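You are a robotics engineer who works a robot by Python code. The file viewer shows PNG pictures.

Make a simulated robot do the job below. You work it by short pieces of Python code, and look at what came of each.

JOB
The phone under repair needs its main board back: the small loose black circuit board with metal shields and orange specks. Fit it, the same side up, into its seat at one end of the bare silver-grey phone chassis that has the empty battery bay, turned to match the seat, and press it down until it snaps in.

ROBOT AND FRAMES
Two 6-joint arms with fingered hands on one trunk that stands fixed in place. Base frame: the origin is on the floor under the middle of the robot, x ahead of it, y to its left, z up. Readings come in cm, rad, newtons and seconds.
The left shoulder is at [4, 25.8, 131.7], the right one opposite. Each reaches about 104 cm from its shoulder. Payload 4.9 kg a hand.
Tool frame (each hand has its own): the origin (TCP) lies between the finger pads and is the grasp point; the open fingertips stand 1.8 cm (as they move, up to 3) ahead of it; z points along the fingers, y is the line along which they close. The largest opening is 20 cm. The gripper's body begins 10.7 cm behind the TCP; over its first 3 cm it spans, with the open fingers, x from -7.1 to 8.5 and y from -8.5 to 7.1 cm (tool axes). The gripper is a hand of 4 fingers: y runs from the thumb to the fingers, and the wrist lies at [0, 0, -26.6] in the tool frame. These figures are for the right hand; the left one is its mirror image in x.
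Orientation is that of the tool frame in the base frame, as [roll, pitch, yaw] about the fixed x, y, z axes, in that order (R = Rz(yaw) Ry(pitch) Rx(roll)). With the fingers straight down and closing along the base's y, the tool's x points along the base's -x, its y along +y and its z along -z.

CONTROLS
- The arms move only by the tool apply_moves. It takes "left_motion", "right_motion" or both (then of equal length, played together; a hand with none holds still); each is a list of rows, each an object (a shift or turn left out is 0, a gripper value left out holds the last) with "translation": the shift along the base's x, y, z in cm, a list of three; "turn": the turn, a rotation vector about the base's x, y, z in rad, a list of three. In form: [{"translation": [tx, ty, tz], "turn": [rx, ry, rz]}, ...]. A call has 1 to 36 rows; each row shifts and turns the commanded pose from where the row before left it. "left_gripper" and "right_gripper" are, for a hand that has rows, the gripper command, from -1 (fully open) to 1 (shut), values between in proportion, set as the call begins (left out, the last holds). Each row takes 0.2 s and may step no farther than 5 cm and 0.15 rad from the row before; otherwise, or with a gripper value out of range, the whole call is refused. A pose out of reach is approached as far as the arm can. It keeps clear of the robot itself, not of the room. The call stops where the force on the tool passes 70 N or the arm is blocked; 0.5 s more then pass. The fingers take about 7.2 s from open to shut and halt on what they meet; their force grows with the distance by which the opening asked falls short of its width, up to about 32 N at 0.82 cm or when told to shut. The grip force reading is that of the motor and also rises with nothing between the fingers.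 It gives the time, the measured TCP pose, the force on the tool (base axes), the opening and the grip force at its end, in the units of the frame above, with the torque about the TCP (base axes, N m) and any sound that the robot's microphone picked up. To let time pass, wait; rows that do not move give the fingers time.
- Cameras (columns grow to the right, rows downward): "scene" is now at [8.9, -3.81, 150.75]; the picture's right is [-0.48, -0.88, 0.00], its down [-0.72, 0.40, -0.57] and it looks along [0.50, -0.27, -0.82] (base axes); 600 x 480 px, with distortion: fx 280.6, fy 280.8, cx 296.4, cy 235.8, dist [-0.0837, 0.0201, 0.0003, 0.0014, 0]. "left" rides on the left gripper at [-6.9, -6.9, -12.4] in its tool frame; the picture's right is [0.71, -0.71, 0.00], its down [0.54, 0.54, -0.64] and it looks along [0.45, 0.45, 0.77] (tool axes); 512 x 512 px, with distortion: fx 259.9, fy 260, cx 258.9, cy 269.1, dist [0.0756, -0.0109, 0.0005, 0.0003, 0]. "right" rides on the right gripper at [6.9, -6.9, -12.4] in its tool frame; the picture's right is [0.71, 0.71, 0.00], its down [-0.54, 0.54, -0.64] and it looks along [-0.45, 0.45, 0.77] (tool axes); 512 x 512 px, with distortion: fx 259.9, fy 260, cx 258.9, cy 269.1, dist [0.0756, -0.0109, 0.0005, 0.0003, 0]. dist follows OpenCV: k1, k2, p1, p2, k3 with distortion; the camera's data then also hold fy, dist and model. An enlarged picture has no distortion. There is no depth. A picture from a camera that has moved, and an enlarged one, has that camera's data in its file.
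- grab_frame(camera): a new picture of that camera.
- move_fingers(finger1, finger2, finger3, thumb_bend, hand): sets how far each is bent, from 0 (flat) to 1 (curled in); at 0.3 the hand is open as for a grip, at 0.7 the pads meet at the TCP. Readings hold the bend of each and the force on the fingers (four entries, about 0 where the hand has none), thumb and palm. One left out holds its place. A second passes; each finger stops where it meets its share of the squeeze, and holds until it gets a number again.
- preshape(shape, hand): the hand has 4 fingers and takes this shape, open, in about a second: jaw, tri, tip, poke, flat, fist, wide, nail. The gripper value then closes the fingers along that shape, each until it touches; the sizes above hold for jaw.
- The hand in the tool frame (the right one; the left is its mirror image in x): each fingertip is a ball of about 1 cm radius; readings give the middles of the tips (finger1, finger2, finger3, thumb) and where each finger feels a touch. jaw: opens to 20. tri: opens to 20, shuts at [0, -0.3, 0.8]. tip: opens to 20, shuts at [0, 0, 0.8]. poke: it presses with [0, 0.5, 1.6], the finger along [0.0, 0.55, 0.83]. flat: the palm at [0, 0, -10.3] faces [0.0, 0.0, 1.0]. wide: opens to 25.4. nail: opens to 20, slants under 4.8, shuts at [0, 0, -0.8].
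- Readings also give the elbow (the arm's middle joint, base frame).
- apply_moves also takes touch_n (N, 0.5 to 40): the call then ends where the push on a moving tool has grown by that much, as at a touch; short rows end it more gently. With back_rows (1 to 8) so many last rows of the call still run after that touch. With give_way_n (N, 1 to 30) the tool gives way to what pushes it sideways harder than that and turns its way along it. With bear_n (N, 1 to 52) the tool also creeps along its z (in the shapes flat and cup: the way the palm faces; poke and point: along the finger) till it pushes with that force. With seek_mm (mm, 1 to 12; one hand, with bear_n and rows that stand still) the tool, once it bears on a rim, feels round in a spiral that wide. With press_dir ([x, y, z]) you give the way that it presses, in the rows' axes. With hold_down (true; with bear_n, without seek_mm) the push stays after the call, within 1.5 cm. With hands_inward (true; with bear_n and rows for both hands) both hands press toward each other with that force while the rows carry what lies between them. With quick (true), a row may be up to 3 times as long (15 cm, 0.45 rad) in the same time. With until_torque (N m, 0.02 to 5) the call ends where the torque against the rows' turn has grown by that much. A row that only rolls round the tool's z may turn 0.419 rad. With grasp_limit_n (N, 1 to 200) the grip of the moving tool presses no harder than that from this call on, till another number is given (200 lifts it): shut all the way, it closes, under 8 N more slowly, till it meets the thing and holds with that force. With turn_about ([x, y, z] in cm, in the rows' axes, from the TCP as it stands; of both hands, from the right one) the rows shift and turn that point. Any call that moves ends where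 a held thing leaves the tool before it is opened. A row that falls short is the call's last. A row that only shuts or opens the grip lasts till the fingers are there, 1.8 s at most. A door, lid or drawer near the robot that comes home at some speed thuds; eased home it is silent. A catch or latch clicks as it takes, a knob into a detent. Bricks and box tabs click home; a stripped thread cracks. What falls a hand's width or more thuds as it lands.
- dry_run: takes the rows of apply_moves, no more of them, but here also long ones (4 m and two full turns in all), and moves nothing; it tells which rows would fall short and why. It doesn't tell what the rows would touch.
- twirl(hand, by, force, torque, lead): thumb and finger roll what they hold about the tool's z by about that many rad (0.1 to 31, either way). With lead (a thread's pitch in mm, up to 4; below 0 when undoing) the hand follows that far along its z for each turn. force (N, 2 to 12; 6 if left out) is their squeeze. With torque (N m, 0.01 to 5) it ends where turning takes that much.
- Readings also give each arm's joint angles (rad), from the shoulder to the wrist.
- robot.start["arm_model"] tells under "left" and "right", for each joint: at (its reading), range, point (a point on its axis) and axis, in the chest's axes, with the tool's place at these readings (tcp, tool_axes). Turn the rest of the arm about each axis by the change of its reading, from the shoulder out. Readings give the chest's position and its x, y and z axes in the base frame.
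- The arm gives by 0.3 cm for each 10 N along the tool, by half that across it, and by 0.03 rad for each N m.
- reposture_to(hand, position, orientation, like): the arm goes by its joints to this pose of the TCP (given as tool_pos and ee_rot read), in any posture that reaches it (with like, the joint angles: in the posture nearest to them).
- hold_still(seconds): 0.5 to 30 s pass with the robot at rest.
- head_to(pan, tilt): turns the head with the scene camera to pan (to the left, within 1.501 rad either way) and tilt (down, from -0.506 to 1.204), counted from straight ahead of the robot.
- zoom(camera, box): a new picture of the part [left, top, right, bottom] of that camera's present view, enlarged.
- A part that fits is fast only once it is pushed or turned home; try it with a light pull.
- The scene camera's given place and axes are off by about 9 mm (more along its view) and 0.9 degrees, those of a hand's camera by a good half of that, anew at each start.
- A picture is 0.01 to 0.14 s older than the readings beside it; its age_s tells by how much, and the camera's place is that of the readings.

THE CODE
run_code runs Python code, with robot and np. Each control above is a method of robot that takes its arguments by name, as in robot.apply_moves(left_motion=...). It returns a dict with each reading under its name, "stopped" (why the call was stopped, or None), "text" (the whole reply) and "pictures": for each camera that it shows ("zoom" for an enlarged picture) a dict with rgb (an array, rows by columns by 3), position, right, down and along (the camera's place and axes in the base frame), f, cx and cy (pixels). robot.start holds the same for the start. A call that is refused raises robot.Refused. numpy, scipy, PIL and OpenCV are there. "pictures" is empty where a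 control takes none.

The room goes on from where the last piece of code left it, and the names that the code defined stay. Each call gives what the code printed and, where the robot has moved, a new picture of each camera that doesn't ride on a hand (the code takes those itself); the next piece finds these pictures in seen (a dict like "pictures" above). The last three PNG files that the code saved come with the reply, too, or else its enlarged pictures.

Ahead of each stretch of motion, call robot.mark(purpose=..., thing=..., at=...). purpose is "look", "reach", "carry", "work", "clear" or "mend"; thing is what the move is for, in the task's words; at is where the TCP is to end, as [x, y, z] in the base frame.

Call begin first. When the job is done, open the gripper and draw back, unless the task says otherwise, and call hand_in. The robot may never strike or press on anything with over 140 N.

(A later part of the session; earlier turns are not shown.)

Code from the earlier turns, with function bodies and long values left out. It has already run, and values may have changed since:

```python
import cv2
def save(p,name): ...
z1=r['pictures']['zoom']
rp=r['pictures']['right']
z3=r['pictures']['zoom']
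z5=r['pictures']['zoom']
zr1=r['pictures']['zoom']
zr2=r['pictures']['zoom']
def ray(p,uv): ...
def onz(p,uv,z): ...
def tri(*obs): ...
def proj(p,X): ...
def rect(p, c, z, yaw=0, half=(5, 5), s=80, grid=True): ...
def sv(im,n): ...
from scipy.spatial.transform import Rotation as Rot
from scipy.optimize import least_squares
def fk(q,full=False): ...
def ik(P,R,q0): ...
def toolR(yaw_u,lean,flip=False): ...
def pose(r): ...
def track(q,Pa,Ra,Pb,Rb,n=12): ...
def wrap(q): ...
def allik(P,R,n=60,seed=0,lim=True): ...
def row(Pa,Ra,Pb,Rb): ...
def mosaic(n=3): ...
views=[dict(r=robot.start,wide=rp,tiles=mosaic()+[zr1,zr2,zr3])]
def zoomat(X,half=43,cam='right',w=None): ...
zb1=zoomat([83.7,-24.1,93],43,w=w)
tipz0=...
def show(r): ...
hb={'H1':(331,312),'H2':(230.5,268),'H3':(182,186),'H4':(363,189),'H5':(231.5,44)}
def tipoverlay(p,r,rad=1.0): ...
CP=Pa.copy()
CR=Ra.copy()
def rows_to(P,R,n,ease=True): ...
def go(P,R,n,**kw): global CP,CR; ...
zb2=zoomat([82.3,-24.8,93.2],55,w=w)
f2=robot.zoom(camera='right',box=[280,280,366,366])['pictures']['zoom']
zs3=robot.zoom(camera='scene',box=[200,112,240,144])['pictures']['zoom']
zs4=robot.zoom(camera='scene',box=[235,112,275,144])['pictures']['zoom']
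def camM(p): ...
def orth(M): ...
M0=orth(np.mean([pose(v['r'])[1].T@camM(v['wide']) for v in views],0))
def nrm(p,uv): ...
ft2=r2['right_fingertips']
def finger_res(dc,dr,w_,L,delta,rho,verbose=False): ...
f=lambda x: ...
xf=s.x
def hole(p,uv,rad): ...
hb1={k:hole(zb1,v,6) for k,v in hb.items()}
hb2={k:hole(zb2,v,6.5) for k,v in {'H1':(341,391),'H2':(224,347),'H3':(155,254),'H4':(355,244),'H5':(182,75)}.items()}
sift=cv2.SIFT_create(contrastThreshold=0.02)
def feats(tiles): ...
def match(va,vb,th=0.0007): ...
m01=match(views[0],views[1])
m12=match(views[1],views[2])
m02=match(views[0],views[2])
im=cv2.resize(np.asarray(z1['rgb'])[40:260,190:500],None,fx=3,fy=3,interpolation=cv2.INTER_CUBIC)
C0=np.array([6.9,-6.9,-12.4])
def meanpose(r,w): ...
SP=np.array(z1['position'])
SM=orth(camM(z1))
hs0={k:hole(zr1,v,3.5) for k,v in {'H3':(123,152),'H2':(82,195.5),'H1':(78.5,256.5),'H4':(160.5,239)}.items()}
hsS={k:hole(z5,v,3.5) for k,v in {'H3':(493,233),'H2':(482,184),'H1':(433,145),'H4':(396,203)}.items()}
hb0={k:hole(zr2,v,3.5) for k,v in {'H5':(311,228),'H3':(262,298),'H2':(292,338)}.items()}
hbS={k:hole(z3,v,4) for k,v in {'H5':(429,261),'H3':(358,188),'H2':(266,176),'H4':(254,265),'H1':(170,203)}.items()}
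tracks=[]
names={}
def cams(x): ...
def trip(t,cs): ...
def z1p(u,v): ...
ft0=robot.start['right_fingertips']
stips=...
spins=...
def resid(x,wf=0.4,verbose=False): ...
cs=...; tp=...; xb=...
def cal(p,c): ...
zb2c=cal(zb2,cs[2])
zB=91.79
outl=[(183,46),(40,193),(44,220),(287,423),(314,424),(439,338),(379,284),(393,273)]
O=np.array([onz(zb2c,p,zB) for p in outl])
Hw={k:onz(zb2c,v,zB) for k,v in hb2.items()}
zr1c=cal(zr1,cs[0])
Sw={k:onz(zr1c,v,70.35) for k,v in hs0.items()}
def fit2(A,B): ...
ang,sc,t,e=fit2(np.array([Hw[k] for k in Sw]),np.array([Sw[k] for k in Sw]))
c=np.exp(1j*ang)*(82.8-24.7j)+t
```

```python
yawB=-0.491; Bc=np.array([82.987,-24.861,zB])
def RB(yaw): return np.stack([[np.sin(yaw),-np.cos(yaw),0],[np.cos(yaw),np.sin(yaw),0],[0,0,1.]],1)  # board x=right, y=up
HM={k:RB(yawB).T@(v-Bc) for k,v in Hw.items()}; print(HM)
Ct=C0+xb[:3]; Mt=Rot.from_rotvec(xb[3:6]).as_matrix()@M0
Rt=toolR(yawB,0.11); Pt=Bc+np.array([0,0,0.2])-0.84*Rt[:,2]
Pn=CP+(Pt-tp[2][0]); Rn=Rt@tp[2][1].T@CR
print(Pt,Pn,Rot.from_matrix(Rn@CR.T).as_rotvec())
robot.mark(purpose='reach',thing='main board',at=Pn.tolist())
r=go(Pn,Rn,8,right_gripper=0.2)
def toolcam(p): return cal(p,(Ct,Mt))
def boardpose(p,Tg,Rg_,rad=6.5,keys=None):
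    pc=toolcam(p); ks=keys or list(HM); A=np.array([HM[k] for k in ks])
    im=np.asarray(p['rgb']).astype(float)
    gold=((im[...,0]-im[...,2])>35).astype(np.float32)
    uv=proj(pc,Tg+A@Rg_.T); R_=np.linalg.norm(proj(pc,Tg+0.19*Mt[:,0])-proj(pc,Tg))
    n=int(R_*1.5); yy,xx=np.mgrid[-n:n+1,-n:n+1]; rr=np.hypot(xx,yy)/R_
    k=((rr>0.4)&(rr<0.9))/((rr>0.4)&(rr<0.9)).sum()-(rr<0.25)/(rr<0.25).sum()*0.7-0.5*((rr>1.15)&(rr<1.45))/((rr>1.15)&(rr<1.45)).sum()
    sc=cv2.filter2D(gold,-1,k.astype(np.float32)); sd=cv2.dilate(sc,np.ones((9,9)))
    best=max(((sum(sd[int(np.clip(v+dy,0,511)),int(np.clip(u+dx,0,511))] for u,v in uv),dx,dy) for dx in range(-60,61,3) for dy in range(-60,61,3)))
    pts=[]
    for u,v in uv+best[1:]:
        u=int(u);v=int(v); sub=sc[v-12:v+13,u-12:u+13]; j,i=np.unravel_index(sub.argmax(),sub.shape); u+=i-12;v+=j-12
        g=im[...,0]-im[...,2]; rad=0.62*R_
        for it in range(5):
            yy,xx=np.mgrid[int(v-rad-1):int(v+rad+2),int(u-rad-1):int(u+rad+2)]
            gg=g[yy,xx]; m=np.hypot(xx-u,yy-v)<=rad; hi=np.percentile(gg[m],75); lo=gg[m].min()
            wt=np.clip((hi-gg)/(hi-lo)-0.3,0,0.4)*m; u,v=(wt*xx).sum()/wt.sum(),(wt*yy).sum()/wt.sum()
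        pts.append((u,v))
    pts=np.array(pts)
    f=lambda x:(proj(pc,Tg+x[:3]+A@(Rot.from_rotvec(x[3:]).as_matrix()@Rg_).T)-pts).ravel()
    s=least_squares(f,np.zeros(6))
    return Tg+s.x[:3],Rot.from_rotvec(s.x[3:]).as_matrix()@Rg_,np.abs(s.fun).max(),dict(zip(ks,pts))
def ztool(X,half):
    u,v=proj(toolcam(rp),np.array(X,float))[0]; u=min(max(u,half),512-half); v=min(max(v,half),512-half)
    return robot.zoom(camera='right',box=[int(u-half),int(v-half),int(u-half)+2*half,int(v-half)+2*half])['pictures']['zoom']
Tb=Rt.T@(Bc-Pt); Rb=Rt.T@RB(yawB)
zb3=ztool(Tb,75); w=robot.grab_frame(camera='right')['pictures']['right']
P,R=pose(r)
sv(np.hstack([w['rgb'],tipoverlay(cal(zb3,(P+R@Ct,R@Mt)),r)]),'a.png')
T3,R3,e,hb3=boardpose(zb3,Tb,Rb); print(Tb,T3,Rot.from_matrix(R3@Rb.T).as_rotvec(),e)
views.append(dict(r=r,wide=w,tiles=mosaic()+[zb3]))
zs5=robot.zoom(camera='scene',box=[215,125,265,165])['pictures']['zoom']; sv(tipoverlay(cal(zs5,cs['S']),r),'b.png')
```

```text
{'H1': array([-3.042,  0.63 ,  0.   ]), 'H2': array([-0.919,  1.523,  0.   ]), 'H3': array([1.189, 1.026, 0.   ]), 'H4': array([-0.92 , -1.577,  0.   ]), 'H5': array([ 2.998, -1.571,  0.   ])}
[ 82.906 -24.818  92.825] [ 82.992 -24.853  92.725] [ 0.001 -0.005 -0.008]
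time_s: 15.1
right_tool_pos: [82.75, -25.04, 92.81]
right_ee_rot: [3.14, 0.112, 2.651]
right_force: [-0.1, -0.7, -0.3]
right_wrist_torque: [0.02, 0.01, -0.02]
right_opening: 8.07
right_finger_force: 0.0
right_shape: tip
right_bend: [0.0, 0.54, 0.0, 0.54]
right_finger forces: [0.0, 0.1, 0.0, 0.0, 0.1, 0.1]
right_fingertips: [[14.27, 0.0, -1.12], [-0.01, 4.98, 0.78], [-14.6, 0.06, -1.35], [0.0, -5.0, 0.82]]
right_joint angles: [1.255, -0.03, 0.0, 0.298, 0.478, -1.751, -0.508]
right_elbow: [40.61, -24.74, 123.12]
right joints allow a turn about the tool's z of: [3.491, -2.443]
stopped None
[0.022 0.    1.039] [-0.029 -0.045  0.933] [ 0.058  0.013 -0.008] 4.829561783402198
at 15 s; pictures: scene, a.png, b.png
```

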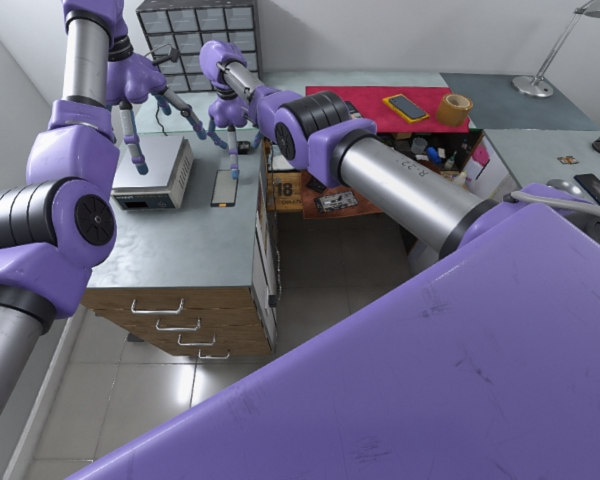

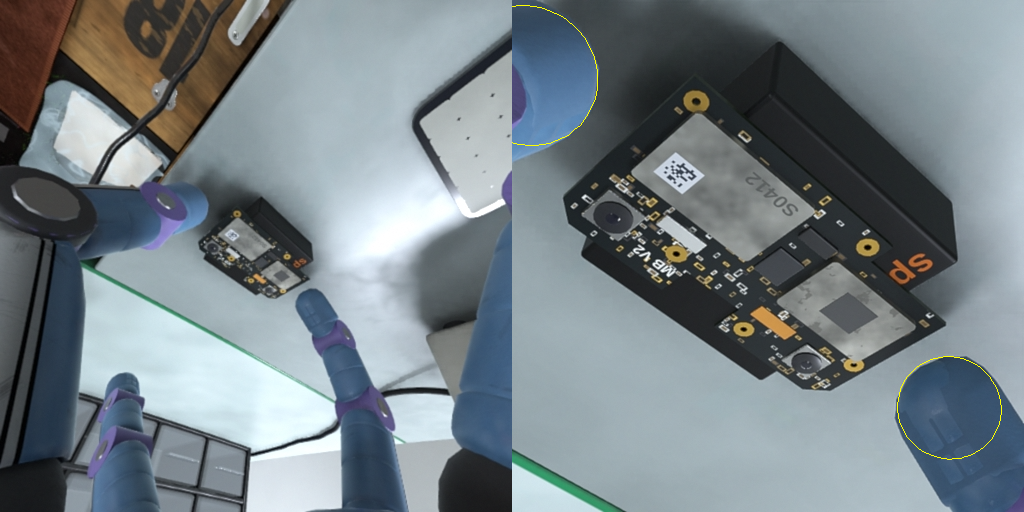

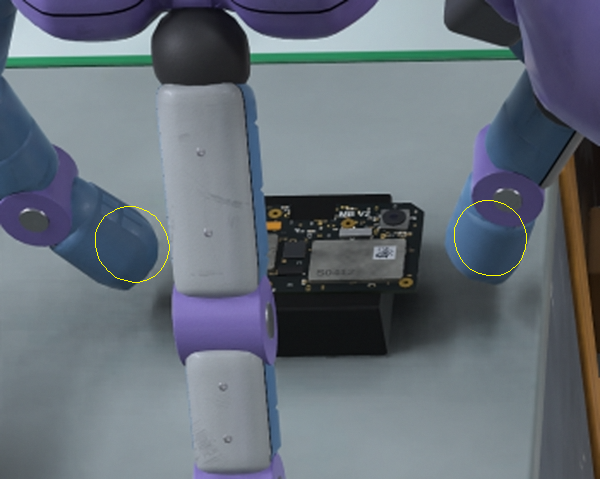

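```python
def samp(p,X):
    uv=proj(p,X.reshape(-1,3)).reshape(X.shape[:-1]+(2,)).astype(np.float32)
    return cv2.remap(np.asarray(p['rgb']).astype(np.float32),uv[...,0],uv[...,1],cv2.INTER_CUBIC)
def grid(c,h,s=100):
    n=int(round(h*s)); yy,xx=np.mgrid[-n:n+1,-n:n+1]/s
    return np.stack([xx+c[0],yy+c[1],0*xx+c[2]],-1)
def trackpose(pc,ref,Tref,Rref,pts,T,R,hs=0.2,srch=(0.45,0.15,0.06),thr=0.75,prior=None):
    for sr in srch:
        A=[];U=[];Q=[]
        for c in pts:
            h=c[3] if len(c)>3 else hs; c=np.array(c[:3])
            t=samp(ref,Tref+grid(c,h)@Rref.T); im=samp(pc,T+grid(c,h+sr)@R.T)
            m=cv2.matchTemplate(im,t,cv2.TM_CCOEFF_NORMED); j,i=np.unravel_index(m.argmax(),m.shape); Q.append(m.max())
            if m.max()<thr or min(i,j)==0 or max(i,j)==m.shape[0]-1: continue
            di=0.5*(m[j,i-1]-m[j,i+1])/(m[j,i-1]-2*m[j,i]+m[j,i+1]); dj=0.5*(m[j-1,i]-m[j+1,i])/(m[j-1,i]-2*m[j,i]+m[j+1,i])
            n=(m.shape[0]-1)/2; A.append(c); U.append(proj(pc,T+R@(c+np.array([i+di-n,j+dj-n,0])/100))[0])
        A=np.array(A);U=np.array(U)
        def f(x):
            Rn=Rot.from_rotvec(x[3:]).as_matrix()@R
            e=(proj(pc,T+x[:3]+A@Rn.T)-U).ravel()
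            return e if prior is None else np.r_[e,prior(T+x[:3],Rn)]
        s=least_squares(f,np.zeros(6),loss='soft_l1'); T=T+s.x[:3]; R=Rot.from_rotvec(s.x[3:]).as_matrix()@R
    return T,R,np.abs(s.fun[:2*len(A)]).max(),np.array(Q)
def bpx(u,v): # pixel of the rectified board picture -> board coordinates
    X=np.array([82.8,-24.7,zB])+RB(-0.48)@np.array([(u-500)/125,(375-v)/125,0]); return RB(yawB).T@(X-Bc)
BP=list(HM.values())+[bpx(*p) for p in [(680,162),(135,494),(888,180),(565,215),(490,250),(568,560),(130,160)]]
def bpose(p,T,R,**k): return trackpose(toolcam(p),zb2c,Bc,RB(yawB),BP,T,R,**k)
T3,R3,e,Q=bpose(zb3,Tb,Rb); print(T3,Rot.from_matrix(R3@Rb.T).as_rotvec(),e,Q)
print('edges',T3+R3@[3.3,0,0],T3+R3@[-3.3,0,0])
```

```text
[-0.166  0.05   1.097] [ 0.003  0.003 -0.   ] 0.19741077909367277 [0.944 0.982 0.985 0.989 0.967 0.993 0.975 0.98  0.991 0.987 0.984 0.981]
edges [-0.167 -3.25   1.088] [-0.165  3.35   1.105]
at 15 s; pictures: none, as the robot has not moved
```

```python
Pn=CP+np.array([0,0,-0.12])+0.1*RB(yawB)[:,1]
robot.mark(purpose='reach',thing='main board',at=Pn.tolist())
r=robot.apply_moves(right_motion=rows_to(Pn,CR,1)+[{}]*8,right_gripper=1,grasp_limit_n=4); CP=Pn; show(r)
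zb4=ztool(Tb,75); P,R=pose(r)
T4,R4,e,Q=bpose(zb4,T3,R3); print(T4,Rot.from_matrix(R4@Rb.T).as_rotvec(),e,Q)
w=robot.grab_frame(camera='right')['pictures']['right']
sv(np.hstack([w['rgb'],tipoverlay(cal(zb4,(P+R@Ct,R@Mt)),r)]),'a.png')
```

```text
time_s: 17.0
right_tool_pos: [82.98, -24.8, 92.64]
right_ee_rot: [3.138, 0.114, 2.651]
right_force: [0.3, 0.0, -0.4]
right_mean force: [-0.11, -0.23, 0.06]
right_wrist_torque: [0.0, 0.0, 0.0]
right_opening: 6.3
right_finger_force: 4.2
right_shape: tip
right_bend: [0.15, 0.57, 0.18, 0.58]
right_finger forces: [0.0, 3.4, 0.1, 0.0, 3.5, 0.1]
right_fingertips: [[13.02, -0.02, 0.03], [-0.03, 4.22, 0.78], [-12.71, -0.01, 0.01], [0.04, -4.04, 0.85]]
right_touch: [-, [0.03, 3.39, 0.8], -, [-0.01, -3.17, 0.78]]
right_joint angles: [1.293, -0.03, 0.0, 0.216, 0.454, -1.693, -0.529]
right_elbow: [40.84, -24.54, 124.68]
right joints allow a turn about the tool's z of: [3.491, -2.443]
[-0.055  0.164  0.885] [ 0.003  0.005 -0.002] 0.19570490170485755 [0.887 0.982 0.982 0.99  0.973 0.993 0.97  0.985 0.989 0.988 0.983 0.979]
at 17 s; pictures: scene, a.png
```

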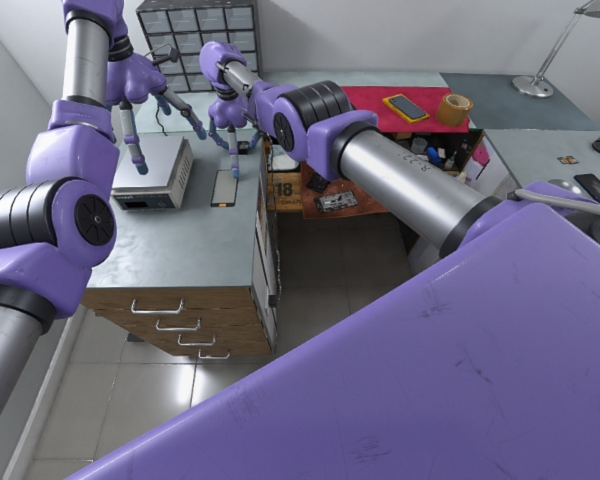

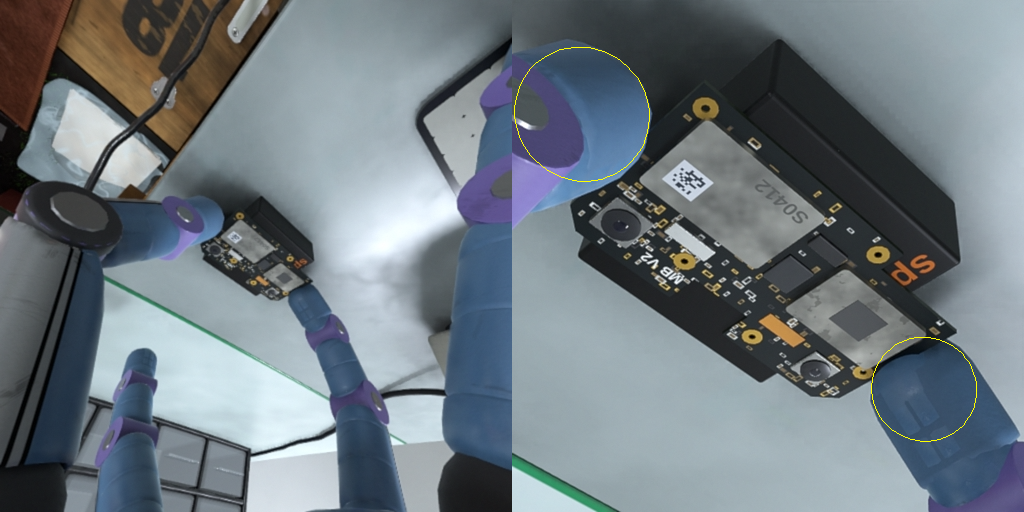

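```python
Pn=CP+np.array([-0.3,0,3.5])
robot.mark(purpose='carry',thing='main board',at=Pn.tolist())
r=go(Pn,CR,5)
zb5=ztool(Tb,75); P,R=pose(r)
T5,R5,e,Q=bpose(zb5,T4,R4); print(T5,Rot.from_matrix(R5@Rb.T).as_rotvec(),e,Q)
w=robot.grab_frame(camera='right')['pictures']['right']
sv(np.hstack([w['rgb'],zb5['rgb']]),'a.png')
c=np.exp(1j*ang)*(Bc[0]+1j*Bc[1])+t; Sc=np.array([c.real,c.imag,70.35]); yawS=yawB+ang; print(Sc,yawS)
```

```text
time_s: 18.3
right_tool_pos: [82.72, -24.76, 96.12]
right_ee_rot: [3.138, 0.112, 2.651]
right_force: [-0.1, -0.3, 0.0]
right_wrist_torque: [-0.01, -0.02, -0.01]
right_opening: 6.29
right_finger_force: 4.7
right_shape: tip
right_bend: [0.15, 0.57, 0.18, 0.58]
right_finger forces: [0.0, 3.3, 0.0, 0.0, 3.4, 0.0]
right_fingertips: [[13.02, -0.02, 0.03], [-0.03, 4.22, 0.78], [-12.71, -0.01, 0.01], [0.04, -4.04, 0.85]]
right_touch: [-, [0.01, 3.34, 0.88], -, [0.07, -3.13, 0.73]]
right_joint angles: [1.222, -0.03, 0.0, 0.443, 0.55, -1.902, -0.442]
right_elbow: [40.23, -24.62, 122.13]
right joints allow a turn about the tool's z of: [3.316, -2.443]
stopped None
[-0.052  0.166  0.916] [ 0.012 -0.002 -0.003] 0.2969913573120664 [0.882 0.95  0.872 0.869 0.972 0.991 0.966 0.983 0.704 0.983 0.939 0.968]
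[ 60.453 -55.845  70.35 ] -1.8066444279744847
at 18 s; pictures: scene, a.png
```

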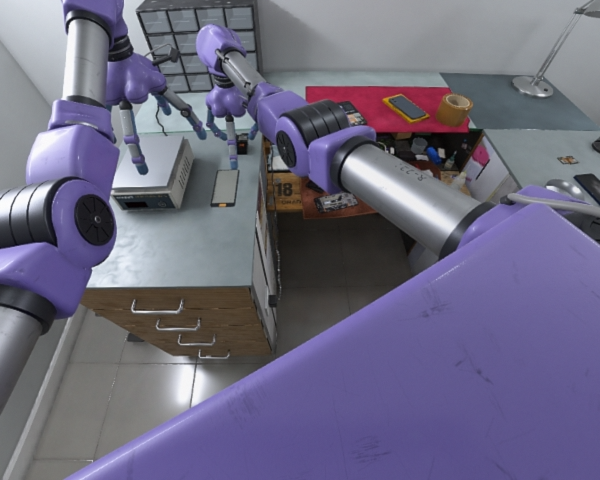

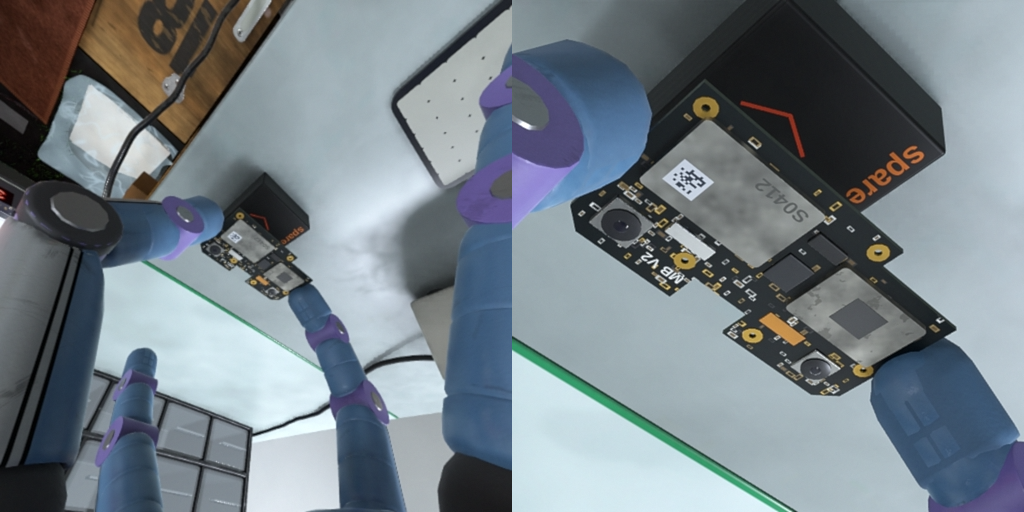

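```python
from scipy.interpolate import CubicSpline
Rs=toolR(yawS,0.02); Ps=Sc+np.array([0,0,8.5])-Rs@T5
Wp=np.array([CP,[76,-33,97.2],[65,-48,92.5],Ps]); sw=np.r_[0,np.cumsum(np.linalg.norm(np.diff(Wp,axis=0),axis=1))]; sw/=sw[-1]
spl=CubicSpline(sw,Wp,bc_type='natural'); n=22; tt=np.linspace(0,1,n+1); ss=0.25*tt+0.75*(3*tt**2-2*tt**3)
wv=Rot.from_matrix(Rs@CR.T).as_rotvec(); sr=1-(1-ss)**1.3
rows=[{'translation':a.tolist(),'turn':(wv*k).tolist()} for a,k in zip(np.diff(spl(ss),axis=0),np.diff(sr))]
d=robot.dry_run(right_motion=rows+[{'translation':[0,0,-8]}]); print(d['text'])
if 'every row is in reach' in d['text']:
    robot.mark(purpose='carry',thing='main board',at=Ps.tolist())
    r=robot.apply_moves(right_motion=rows); CP=Ps.copy();CR=Rs.copy(); show(r); print(r['stopped'])
    zb6=ztool(Tb,75); P,R=pose(r); w=robot.grab_frame(camera='right')['pictures']['right']
    zc6=ztool(R.T@(Sc-P),50); zd6=ztool(R.T@(Sc-RB(yawS)[:,1]*4-P),90)
    sv(np.vstack([np.hstack([w['rgb'],zb6['rgb']]),np.hstack([zc6['rgb'],zd6['rgb']])]),'a.png')
    T6,R6,e,Q=bpose(zb6,T5,R5); print(T6,Rot.from_matrix(R6@Rb.T).as_rotvec(),e,Q)
    views.append(dict(r=r,wide=w,tiles=mosaic()+[zc6,zd6]))
```

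```text
every row is in reach
right fingertips at the last pose, as now bent (base frame): [[63.4, -43.1, 71.5], [64.4, -56.8, 71.0], [57.3, -68.1, 72.0], [56.4, -54.8, 70.9]]
time_s: 23.1
right_tool_pos: [60.28, -55.66, 79.82]
right_ee_rot: [-3.14, 0.018, 1.335]
right_force: [-0.3, 0.3, -0.9]
right_wrist_torque: [-0.03, -0.02, -0.03]
right_opening: 6.29
right_finger_force: 3.7
right_shape: tip
right_bend: [0.15, 0.57, 0.18, 0.58]
right_finger forces: [0.0, 3.3, 0.1, 0.0, 3.4, 0.0]
right_fingertips: [[13.02, -0.02, 0.03], [-0.03, 4.22, 0.78], [-12.71, -0.01, 0.01], [0.04, -4.04, 0.85]]
right_touch: [-, [-0.01, 3.37, 0.96], -, [0.01, -3.26, 0.79]]
right_joint angles: [0.49, 0.543, 0.0, 1.133, 1.159, -2.07, 0.71]
right_elbow: [21.81, -45.04, 105.05]
right joints allow a turn about the tool's z of: [2.269, -3.665]
None
[-0.051  0.166  0.918] [ 0.012 -0.002 -0.003] 0.22104331122937992 [0.912 0.978 0.933 0.927 0.544 0.994 0.96  0.88  0.841 0.989 0.939 0.972]
at 23 s; pictures: scene, a.png
```

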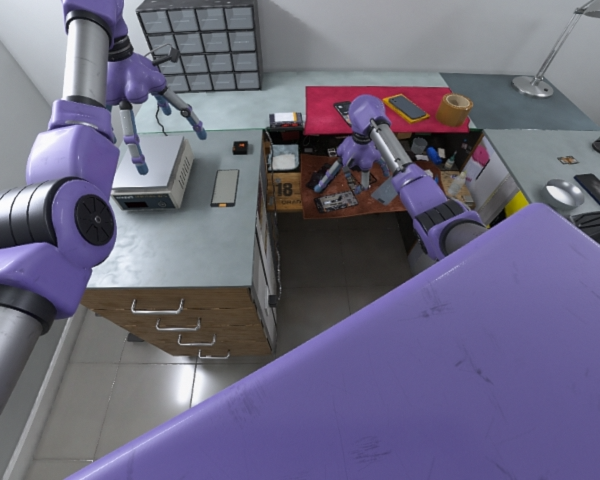

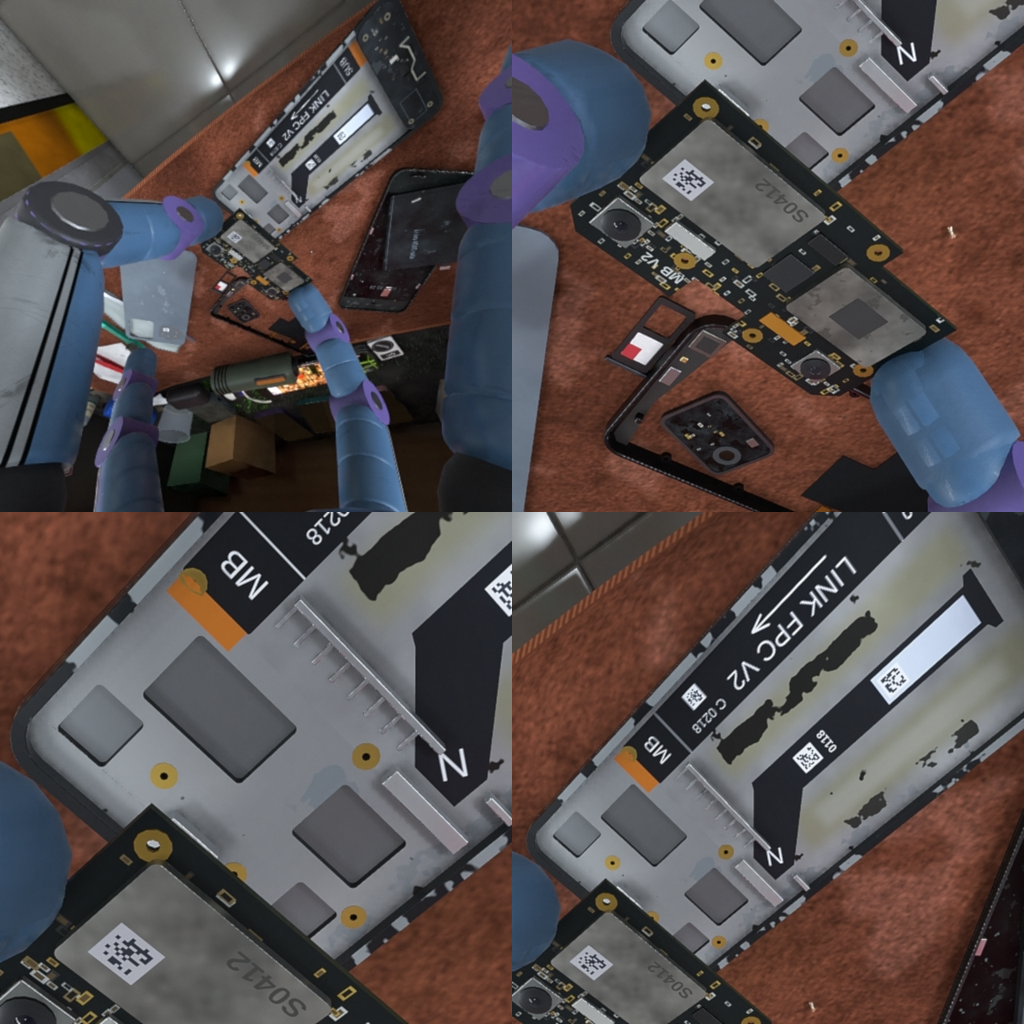

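```python
for v in views:
    if 'P' not in v: v['P'],v['R']=meanpose(v['r'],v['wide'])
x1=np.r_[xb,np.zeros(12)]; cs,tp=cams(x1)
cc=Sc-RB(yawS)[:,1]*4
ims=[rect(cal(zr1,cs[0]),cc,70.35,yaw=yawS,half=(4,7),s=60),rect(cal(zd6,cs[4]),cc,70.35,yaw=yawS,half=(4,7),s=60),rect(cal(z5,cs['S']),cc,70.35,yaw=yawS,half=(4,7),s=60)]
sv(np.hstack(ims),'a.png')
```

```text
at 23 s; pictures: a.png
```

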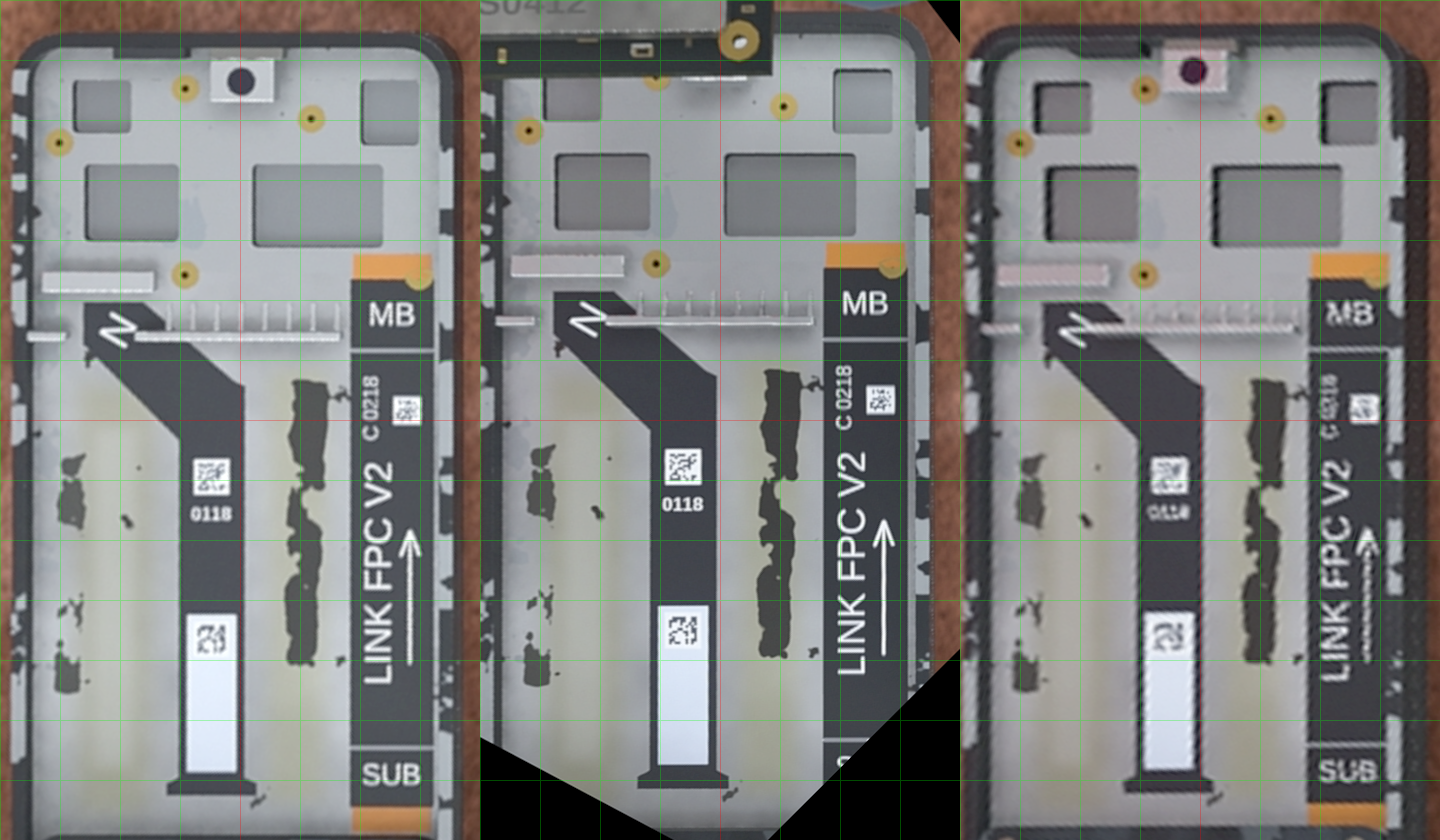

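```python
def cpx(u,v,h=0.35): return np.array([(u-240)/60,(420-v)/60-4,0,h])
CPTS=[cpx(59,142,.25),cpx(311,119,.27),cpx(185,275,.27),cpx(391,315,.45),cpx(407,410,.35),cpx(370,405,.3),cpx(211,477,.4),cpx(211,514,.35),cpx(310,390,.4),cpx(305,490,.4),cpx(71,470,.35),cpx(71,515,.35),cpx(378,480,.35),cpx(408,545,.3),cpx(211,635,.45),cpx(300,650,.4),cpx(68,675,.4),cpx(378,660,.35),cpx(240,386,.3),cpx(95,355,.25)]
zr1c=cal(zr1,cs[0]); RS=RB(yawS)
def matchpt(pc,T,R,ref,Tref,Rref,c,sr=0.3):
    h=c[3] if len(c)>3 else 0.2;c=np.array(c[:3]); t=samp(ref,Tref+grid(c,h)@Rref.T); im=samp(pc,T+grid(c,h+sr)@R.T)
    m=cv2.matchTemplate(im,t,cv2.TM_CCOEFF_NORMED); j,i=np.unravel_index(m.argmax(),m.shape)
    if min(i,j)==0 or max(i,j)==m.shape[0]-1: return None,0
    di=0.5*(m[j,i-1]-m[j,i+1])/(m[j,i-1]-2*m[j,i]+m[j,i+1]); dj=0.5*(m[j-1,i]-m[j+1,i])/(m[j-1,i]-2*m[j,i]+m[j+1,i]); n=(m.shape[0]-1)/2
    return proj(pc,T+R@(c+np.array([i+di-n,j+dj-n,0])/100))[0],m.max()
for n_,c in enumerate(CPTS):
    t_=[(0,nrm(zr1,proj(zr1c,Sc+RS@c[:3])[0]))]
    for i,p in ((4,zd6),('S',z5)):
        uv,q=matchpt(cal(p,cs[i]),Sc,RS,zr1c,Sc,RS,c)
        if q>0.75:t_.append((i,nrm(p,uv)))
    names['c%d'%n_]=len(tracks);tracks.append(t_)
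for k in HM: tracks[names['b'+k]].append((3,nrm(zb3,proj(toolcam(zb3),T3+R3@HM[k])[0])))
m23=match(views[2],views[3]); m04=match(views[0],views[4]); print(len(m23[0]),len(m04[0]))
for (i,j),m in (((2,3),m23),((0,4),m04)):
    for a,b in list(zip(*m))[::max(1,len(m[0])//30)]: tracks.append([(i,a),(j,b)])
s=least_squares(resid,x1,args=(0.4,),x_scale='jac',max_nfev=25); xb2=s.x; print(s.cost,xb2)
cs2,tp2=cams(xb2)
for k,i in names.items(): print(k,len(tracks[i]),trip(tracks[i],cs2)[0],np.abs(trip(tracks[i],cs2)[1]).max().round(5))
g=lambda k:trip(tracks[names[k]],cs2)[0]
print(fit2(np.array([g('bH1'),g('bH3'),g('bH4'),g('bH2')]),np.array([g('c0'),g('c1'),g('c2'),g('sH2')])))
print(fit2(np.array([HM[k] for k in HM]),np.array([g('b'+k) for k in HM])))
```

```text
470 182
130.18234309845175 [-0.189  0.287  1.055  0.008  0.008  0.004  0.975  2.693 -0.071  1.065
  0.308 -0.265 -0.881  0.007  0.007 -0.015 -0.029  0.052 -0.091 -0.001
 -0.002 -0.002  0.068 -0.068  0.116 -0.     0.002  0.003 -0.012 -0.019
  0.017  0.    -0.     0.    -0.044  0.015  0.021  0.     0.001  0.
  0.018  0.021 -0.056  0.     0.    -0.   ]
bH1 4 [ 84.988 -22.563  91.781] 0.00021
bH2 5 [ 84.783 -24.851  91.774] 0.00041
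bH3 5 [ 83.355 -26.474  91.771] 0.00048
bH4 4 [ 82.048 -23.389  91.776] 0.00012
bH5 5 [ 80.211 -26.843  91.773] 0.00056
sH3 2 [ 59.089 -56.698  70.5  ] 5e-05
sH2 2 [ 61.012 -57.675  70.492] 1e-05
sH1 2 [ 63.262 -57.29   70.496] 3e-05
sH4 2 [ 61.739 -54.661  70.498] 3e-05
c0 3 [ 63.256 -57.294  70.482] 0.0001
c1 3 [ 59.084 -56.683  70.487] 0.00011
c2 3 [ 61.724 -54.652  70.498] 0.0001
c3 3 [ 58.545 -53.207  70.513] 3e-05
c4 3 [ 58.651 -51.611  70.52 ] 3e-05
c5 3 [ 59.228 -51.834  70.52 ] 7e-05
c6 3 [ 62.08  -51.289  70.515] 7e-05
c7 3 [ 62.221 -50.695  70.521] 9e-05
c8 3 [ 60.147 -52.308  70.502] 7e-05
c9 3 [ 60.614 -50.713  70.506] 6e-05
c10 3 [ 64.331 -51.944  70.488] 6e-05
c11 3 [ 64.508 -51.215  70.484] 4e-05
c12 3 [ 59.389 -50.593  70.522] 5e-05
c13 3 [ 59.153 -49.431  70.53 ] 0.0001
c14 3 [ 62.69  -48.739  70.52 ] 7e-05
c15 3 [ 61.313 -48.148  70.509] 7e-05
c16 3 [ 65.173 -48.642  70.493] 4e-05
c17 3 [ 60.081 -47.69   70.532] 7e-05
c18 3 [ 61.264 -52.645  70.496] 0.00011
c19 3 [ 63.496 -53.71   70.488] 9e-05
(np.float64(-1.3176148639849967), np.float64(0.9969379722003557), np.complex128(63.823843289015315+30.638228472383346j), array([0.007, 0.009, 0.01 , 0.014]))
(np.float64(-2.0612122507304895), np.float64(0.9982710782893799), np.complex128(83.00640809850205-24.94358489679895j), array([0.005, 0.003, 0.005, 0.003, 0.003]))
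at 23 s; pictures: none, as the robot has not moved
```

```python
Ct=C0+xb2[:3]; Mt=Rot.from_rotvec(xb2[3:6]).as_matrix()@M0
a_,k_,t_,_=fit2(np.array([HM[k] for k in HM]),np.array([g('b'+k) for k in HM]))
Bc2=np.array([t_.real,t_.imag,91.775]); RB2=RB(a_+np.pi/2); BP2=[p*k_ for p in BP]; HM2={k:v*k_ for k,v in HM.items()}; zb2c2=cal(zb2,cs2[2])
def bpose(p,T,R,**k): return trackpose(toolcam(p),zb2c2,Bc2,RB2,BP2,T,R,**k)
a_,k2,t_,e=fit2(np.array([HM2[k] for k in ('H1','H3','H4','H2')]),np.array([g('c0'),g('c1'),g('c2'),g('sH2')]))
Sc2=np.array([t_.real,t_.imag,70.49]); RS2=RB(a_+np.pi/2); print(Sc2,a_+np.pi/2,k2,e)
CP2=[np.r_[RS2.T@(g('c%d'%i)-Sc2),c[3]] for i,c in enumerate(CPTS)]; zd6c=cal(zd6,cs2[4])
def cpose(p,T,R,**k): return trackpose(toolcam(p),zd6c,Sc2,RS2,CP2,T,R,**k)
for c in (cpx(20,180,.2),cpx(446,195,.15),cpx(446,330,.15),cpx(150,282,.2),cpx(335,336,.15)):
    t_=[(0,nrm(zr1,proj(zr1c,Sc+RS@c[:3])[0]))]
    for i,p in ((4,zd6),('S',z5)):
        uv,q=matchpt(cal(p,cs[i]),Sc,RS,zr1c,Sc,RS,c,0.4)
        if q>0.7:t_.append((i,nrm(p,uv)))
    if len(t_)>1: X,e=trip(t_,cs2); print('rim',len(t_),RS2.T@(X-Sc2),np.abs(e).max().round(5))
T6,R6,e,Q=bpose(zb6,T5,R5); print(T6,e)
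P4,R4w=tp2[4]; Tc,Rc=R4w.T@(Sc2-P4),R4w.T@RS2
def rel(Tb_,Rb_,Tc_,Rc_): return Rc_.T@(Tb_-Tc_),Rot.from_matrix(Rc_.T@Rb_).as_euler('xyz')
d,a=rel(T6,R6,Tc,Rc); print('board in seat frame',d,a)
Pn=CP+RS2@(np.array([0,0,1.6])-d); Rn=Rot.from_rotvec([0,0,-a[2]]).as_matrix()@CR
robot.mark(purpose='carry',thing='main board',at=Pn.tolist())
r=go(Pn,Rn,9,grasp_limit_n=2)
def measure(Tb_,Rb_,Tc_,Rc_):
    zb=ztool(Tb_,75); zc=ztool(Tc_+Rc_@[0,-3.2,0],110)
    Tb_,Rb_,e,Q=bpose(zb,Tb_,Rb_); print('board',Tb_,e,(Q>.75).sum())
    Tc_,Rc_,e,Q=cpose(zc,Tc_,Rc_); print('chassis',Tc_,e,(Q>.75).sum())
    d,a=rel(Tb_,Rb_,Tc_,Rc_); print('board in seat frame',d,a)
    sv(np.hstack([zb['rgb'],zc['rgb']]),'a.png')
    return Tb_,Rb_,Tc_,Rc_,d,a
T7,R7,Tc7,Rc7,d,a=measure(T6,R6,T6-Rc@[0,0,1.6],Rc)
save(robot.zoom(camera='scene',box=[305,170,385,234])['pictures']['zoom'],'b.png')
```

```text
[ 60.467 -55.971  70.49 ] 4.476078564729102 0.9967742473623284 [0.01  0.007 0.01  0.016]
rim 3 [-3.53   0.042  0.3  ] 0.0001
rim 3 [ 3.536 -0.189  0.378] 0.00032
rim 3 [ 3.521 -2.425  0.324] 0.00011
rim 3 [-1.421 -1.66   0.19 ] 0.00013
rim 3 [ 1.656 -2.552  0.225] 8e-05
[-0.048  0.148  0.932] 0.22275386728540525
board in seat frame [ 0.112 -0.193  8.361] [-0.09  -0.015  0.004]
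time_s: 25.4
right_tool_pos: [60.37, -56.08, 73.03]
right_ee_rot: [3.136, 0.019, 1.329]
right_force: [0.2, -0.3, 0.7]
right_wrist_torque: [-0.05, 0.05, -0.02]
right_opening: 6.35
right_finger_force: 2.0
right_shape: tip
right_bend: [0.0, 0.57, 0.12, 0.58]
right_finger forces: [0.0, 1.9, 0.0, 0.0, 2.0, 0.0]
right_fingertips: [[14.01, 0.03, -0.79], [-0.02, 4.32, 0.76], [-13.69, 0.04, -0.58], [-0.05, -3.89, 0.79]]
right_touch: [-, [-0.02, 3.5, 0.94], -, [0.05, -3.07, 0.74]]
right_joint angles: [0.499, 0.494, 0.0, 0.967, 0.99, -1.838, 0.552]
right_elbow: [22.67, -43.46, 104.39]
right joints allow a turn about the tool's z of: [2.443, -3.491]
stopped None
board [-0.051  0.187  0.946] 0.19683022874227163 11
chassis [-0.044  0.167  2.465] 0.17091893889752896 17
board in seat frame [-0.015 -0.024  1.519] [-0.082 -0.02  -0.004]
at 25 s; pictures: scene, a.png, b.png
```

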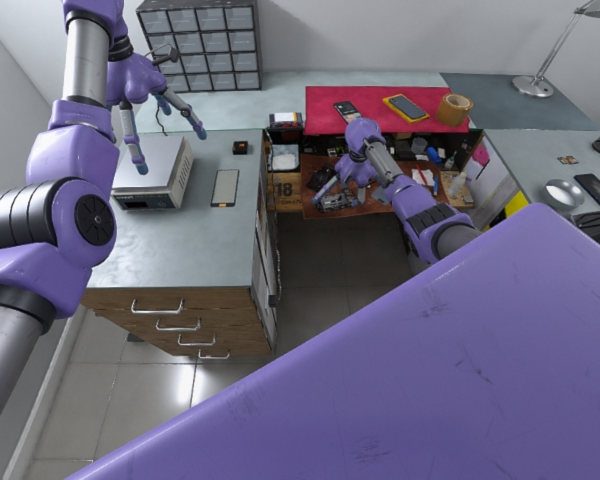

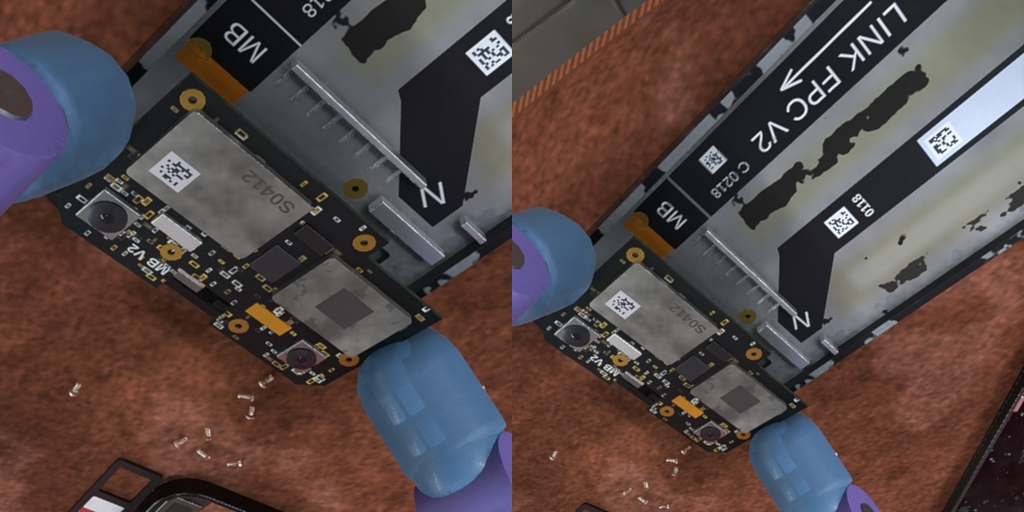

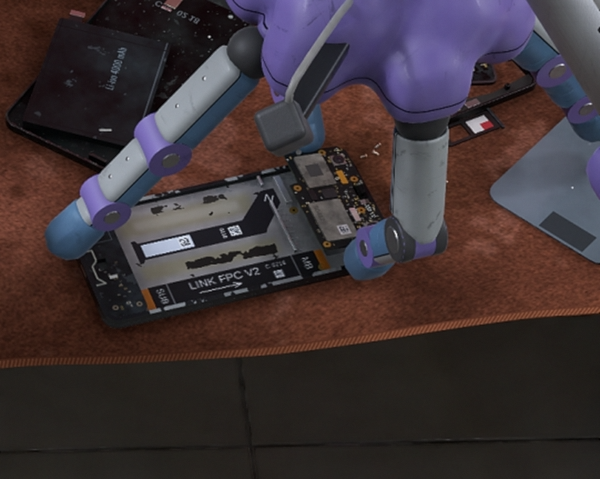

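```python
Pn=CP+RS2@np.array([-0.015,0.03,-0.38]); Rn=Rot.from_rotvec(RS2@np.array([0.02,0.008,0.004])).as_matrix()@CR
Pn=Pn+CR@T7-Rn@T7
robot.mark(purpose='carry',thing='main board',at=Pn.tolist())
r=go(Pn,Rn,5,grasp_limit_n=1,touch_n=2.5)
T8,R8,Tc8,Rc8,d,a=measure(T7,R7,Tc7-[0,0,0.38],Rc7)
```

```text
time_s: 26.9
right_tool_pos: [60.47, -55.97, 72.52]
right_ee_rot: [3.133, 0.04, 1.338]
right_force: [-0.3, 0.4, 0.3]
right_wrist_torque: [-0.03, 0.0, 0.01]
right_opening: 6.24
right_finger_force: 1.7
right_shape: tip
right_bend: [0.0, 0.57, 0.0, 0.58]
right_finger forces: [0.0, 1.2, 0.0, 0.0, 1.1, 0.0]
right_fingertips: [[14.01, 0.03, -0.79], [-0.02, 4.32, 0.76], [-14.1, 0.04, -0.92], [-0.03, -4.04, 0.75]]
right_touch: [-, [0.03, 3.46, 0.99], -, [-0.04, -3.08, 0.92]]
right_joint angles: [0.496, 0.483, 0.0, 0.969, 0.956, -1.826, 0.543]
right_elbow: [22.41, -43.15, 104.37]
right joints allow a turn about the tool's z of: [2.443, -3.491]
stopped None
board [-0.05   0.169  0.985] 0.1763190398780239 12
chassis [-0.041  0.153  2.091] 0.0706289259401558 16
board in seat frame [-0.008 -0.035  1.106] [-0.054 -0.011  0.005]
at 27 s; pictures: scene, a.png
```

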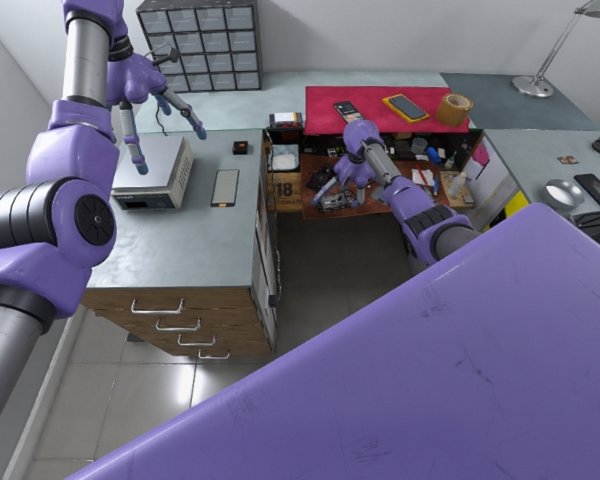

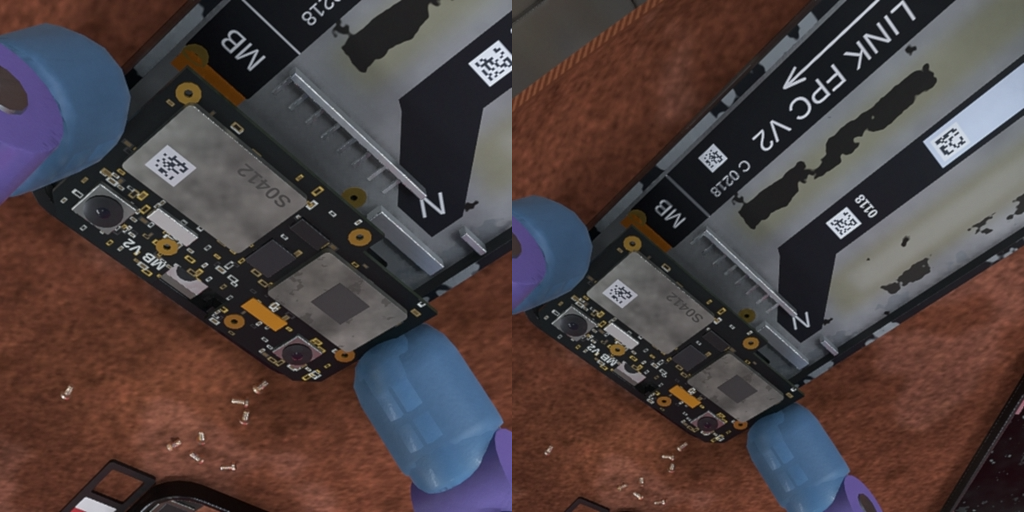

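```python
Pn=CP+RS2@np.array([-0.01,0.045,-0.05])
robot.mark(purpose='carry',thing='main board',at=Pn.tolist())
r=go(Pn,CR,2)
T9,R9,Tc9,Rc9,d,a=measure(T8,R8,Tc8,Rc8)
if abs(d[0])<0.05 and -0.04<d[1]<0.06 and abs(a[2])<0.012:
    r=robot.apply_moves(right_motion=[{}]*3,right_gripper=0.22); show(r)
    T10,R10,Tc10,Rc10,d,a=measure(Tc9+Rc9@[0,0,0.25],Rc9,Tc9,Rc9)
    save(robot.zoom(camera='scene',box=[325,182,370,218])['pictures']['zoom'],'b.png')
```

```text
time_s: 27.5
right_tool_pos: [60.31, -56.08, 72.61]
right_ee_rot: [3.133, 0.04, 1.338]
right_force: [0.2, -0.7, 0.0]
right_wrist_torque: [0.01, 0.01, -0.01]
right_opening: 6.24
right_finger_force: 0.9
right_shape: tip
right_bend: [0.0, 0.57, 0.0, 0.58]
right_finger forces: [0.0, 1.2, 0.0, 0.1, 1.3, 0.0]
right_fingertips: [[14.12, -0.02, -0.91], [-0.02, 4.32, 0.76], [-14.1, 0.04, -0.92], [-0.03, -4.04, 0.75]]
right_touch: [-, [-0.05, 3.45, 0.97], -, [0.09, -3.2, 0.87]]
right_joint angles: [0.496, 0.483, 0.0, 0.965, 0.955, -1.822, 0.541]
right_elbow: [22.92, -43.25, 104.26]
right joints allow a turn about the tool's z of: [2.443, -3.491]
stopped None
board [-0.051  0.166  0.985] 0.16802162701401357 12
chassis [-0.04   0.154  1.985] 0.07903171576947443 16
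board in seat frame [-0.006 -0.029  1.   ] [-0.054 -0.011  0.004]
time_s: 29.2
right_tool_pos: [60.31, -56.07, 72.62]
right_ee_rot: [3.133, 0.04, 1.338]
right_force: [0.2, -0.1, -0.6]
right_mean force: [-0.14, -0.02, 0.1]
right_wrist_torque: [0.02, 0.0, -0.01]
right_opening: 7.88
right_finger_force: 0.1
right_shape: tip
right_bend: [0.0, 0.54, 0.0, 0.54]
right_finger forces: [0.0, 0.1, 0.0, 0.0, 0.0, 0.0]
right_fingertips: [[14.33, -0.02, -1.11], [0.04, 4.96, 0.89], [-14.56, -0.05, -1.29], [0.01, -4.94, 0.83]]
right_joint angles: [0.496, 0.483, 0.0, 0.965, 0.955, -1.822, 0.541]
right_elbow: [22.92, -43.25, 104.26]
right joints allow a turn about the tool's z of: [2.443, -3.491]
board [-0.085  0.168  1.813] 0.07784758720555374 12
chassis [-0.05   0.149  2.001] 0.10970174656642939 16
board in seat frame [-0.018  0.027  0.189] [-0.    -0.002  0.01 ]
at 29 s; pictures: scene, a.png, b.png
```

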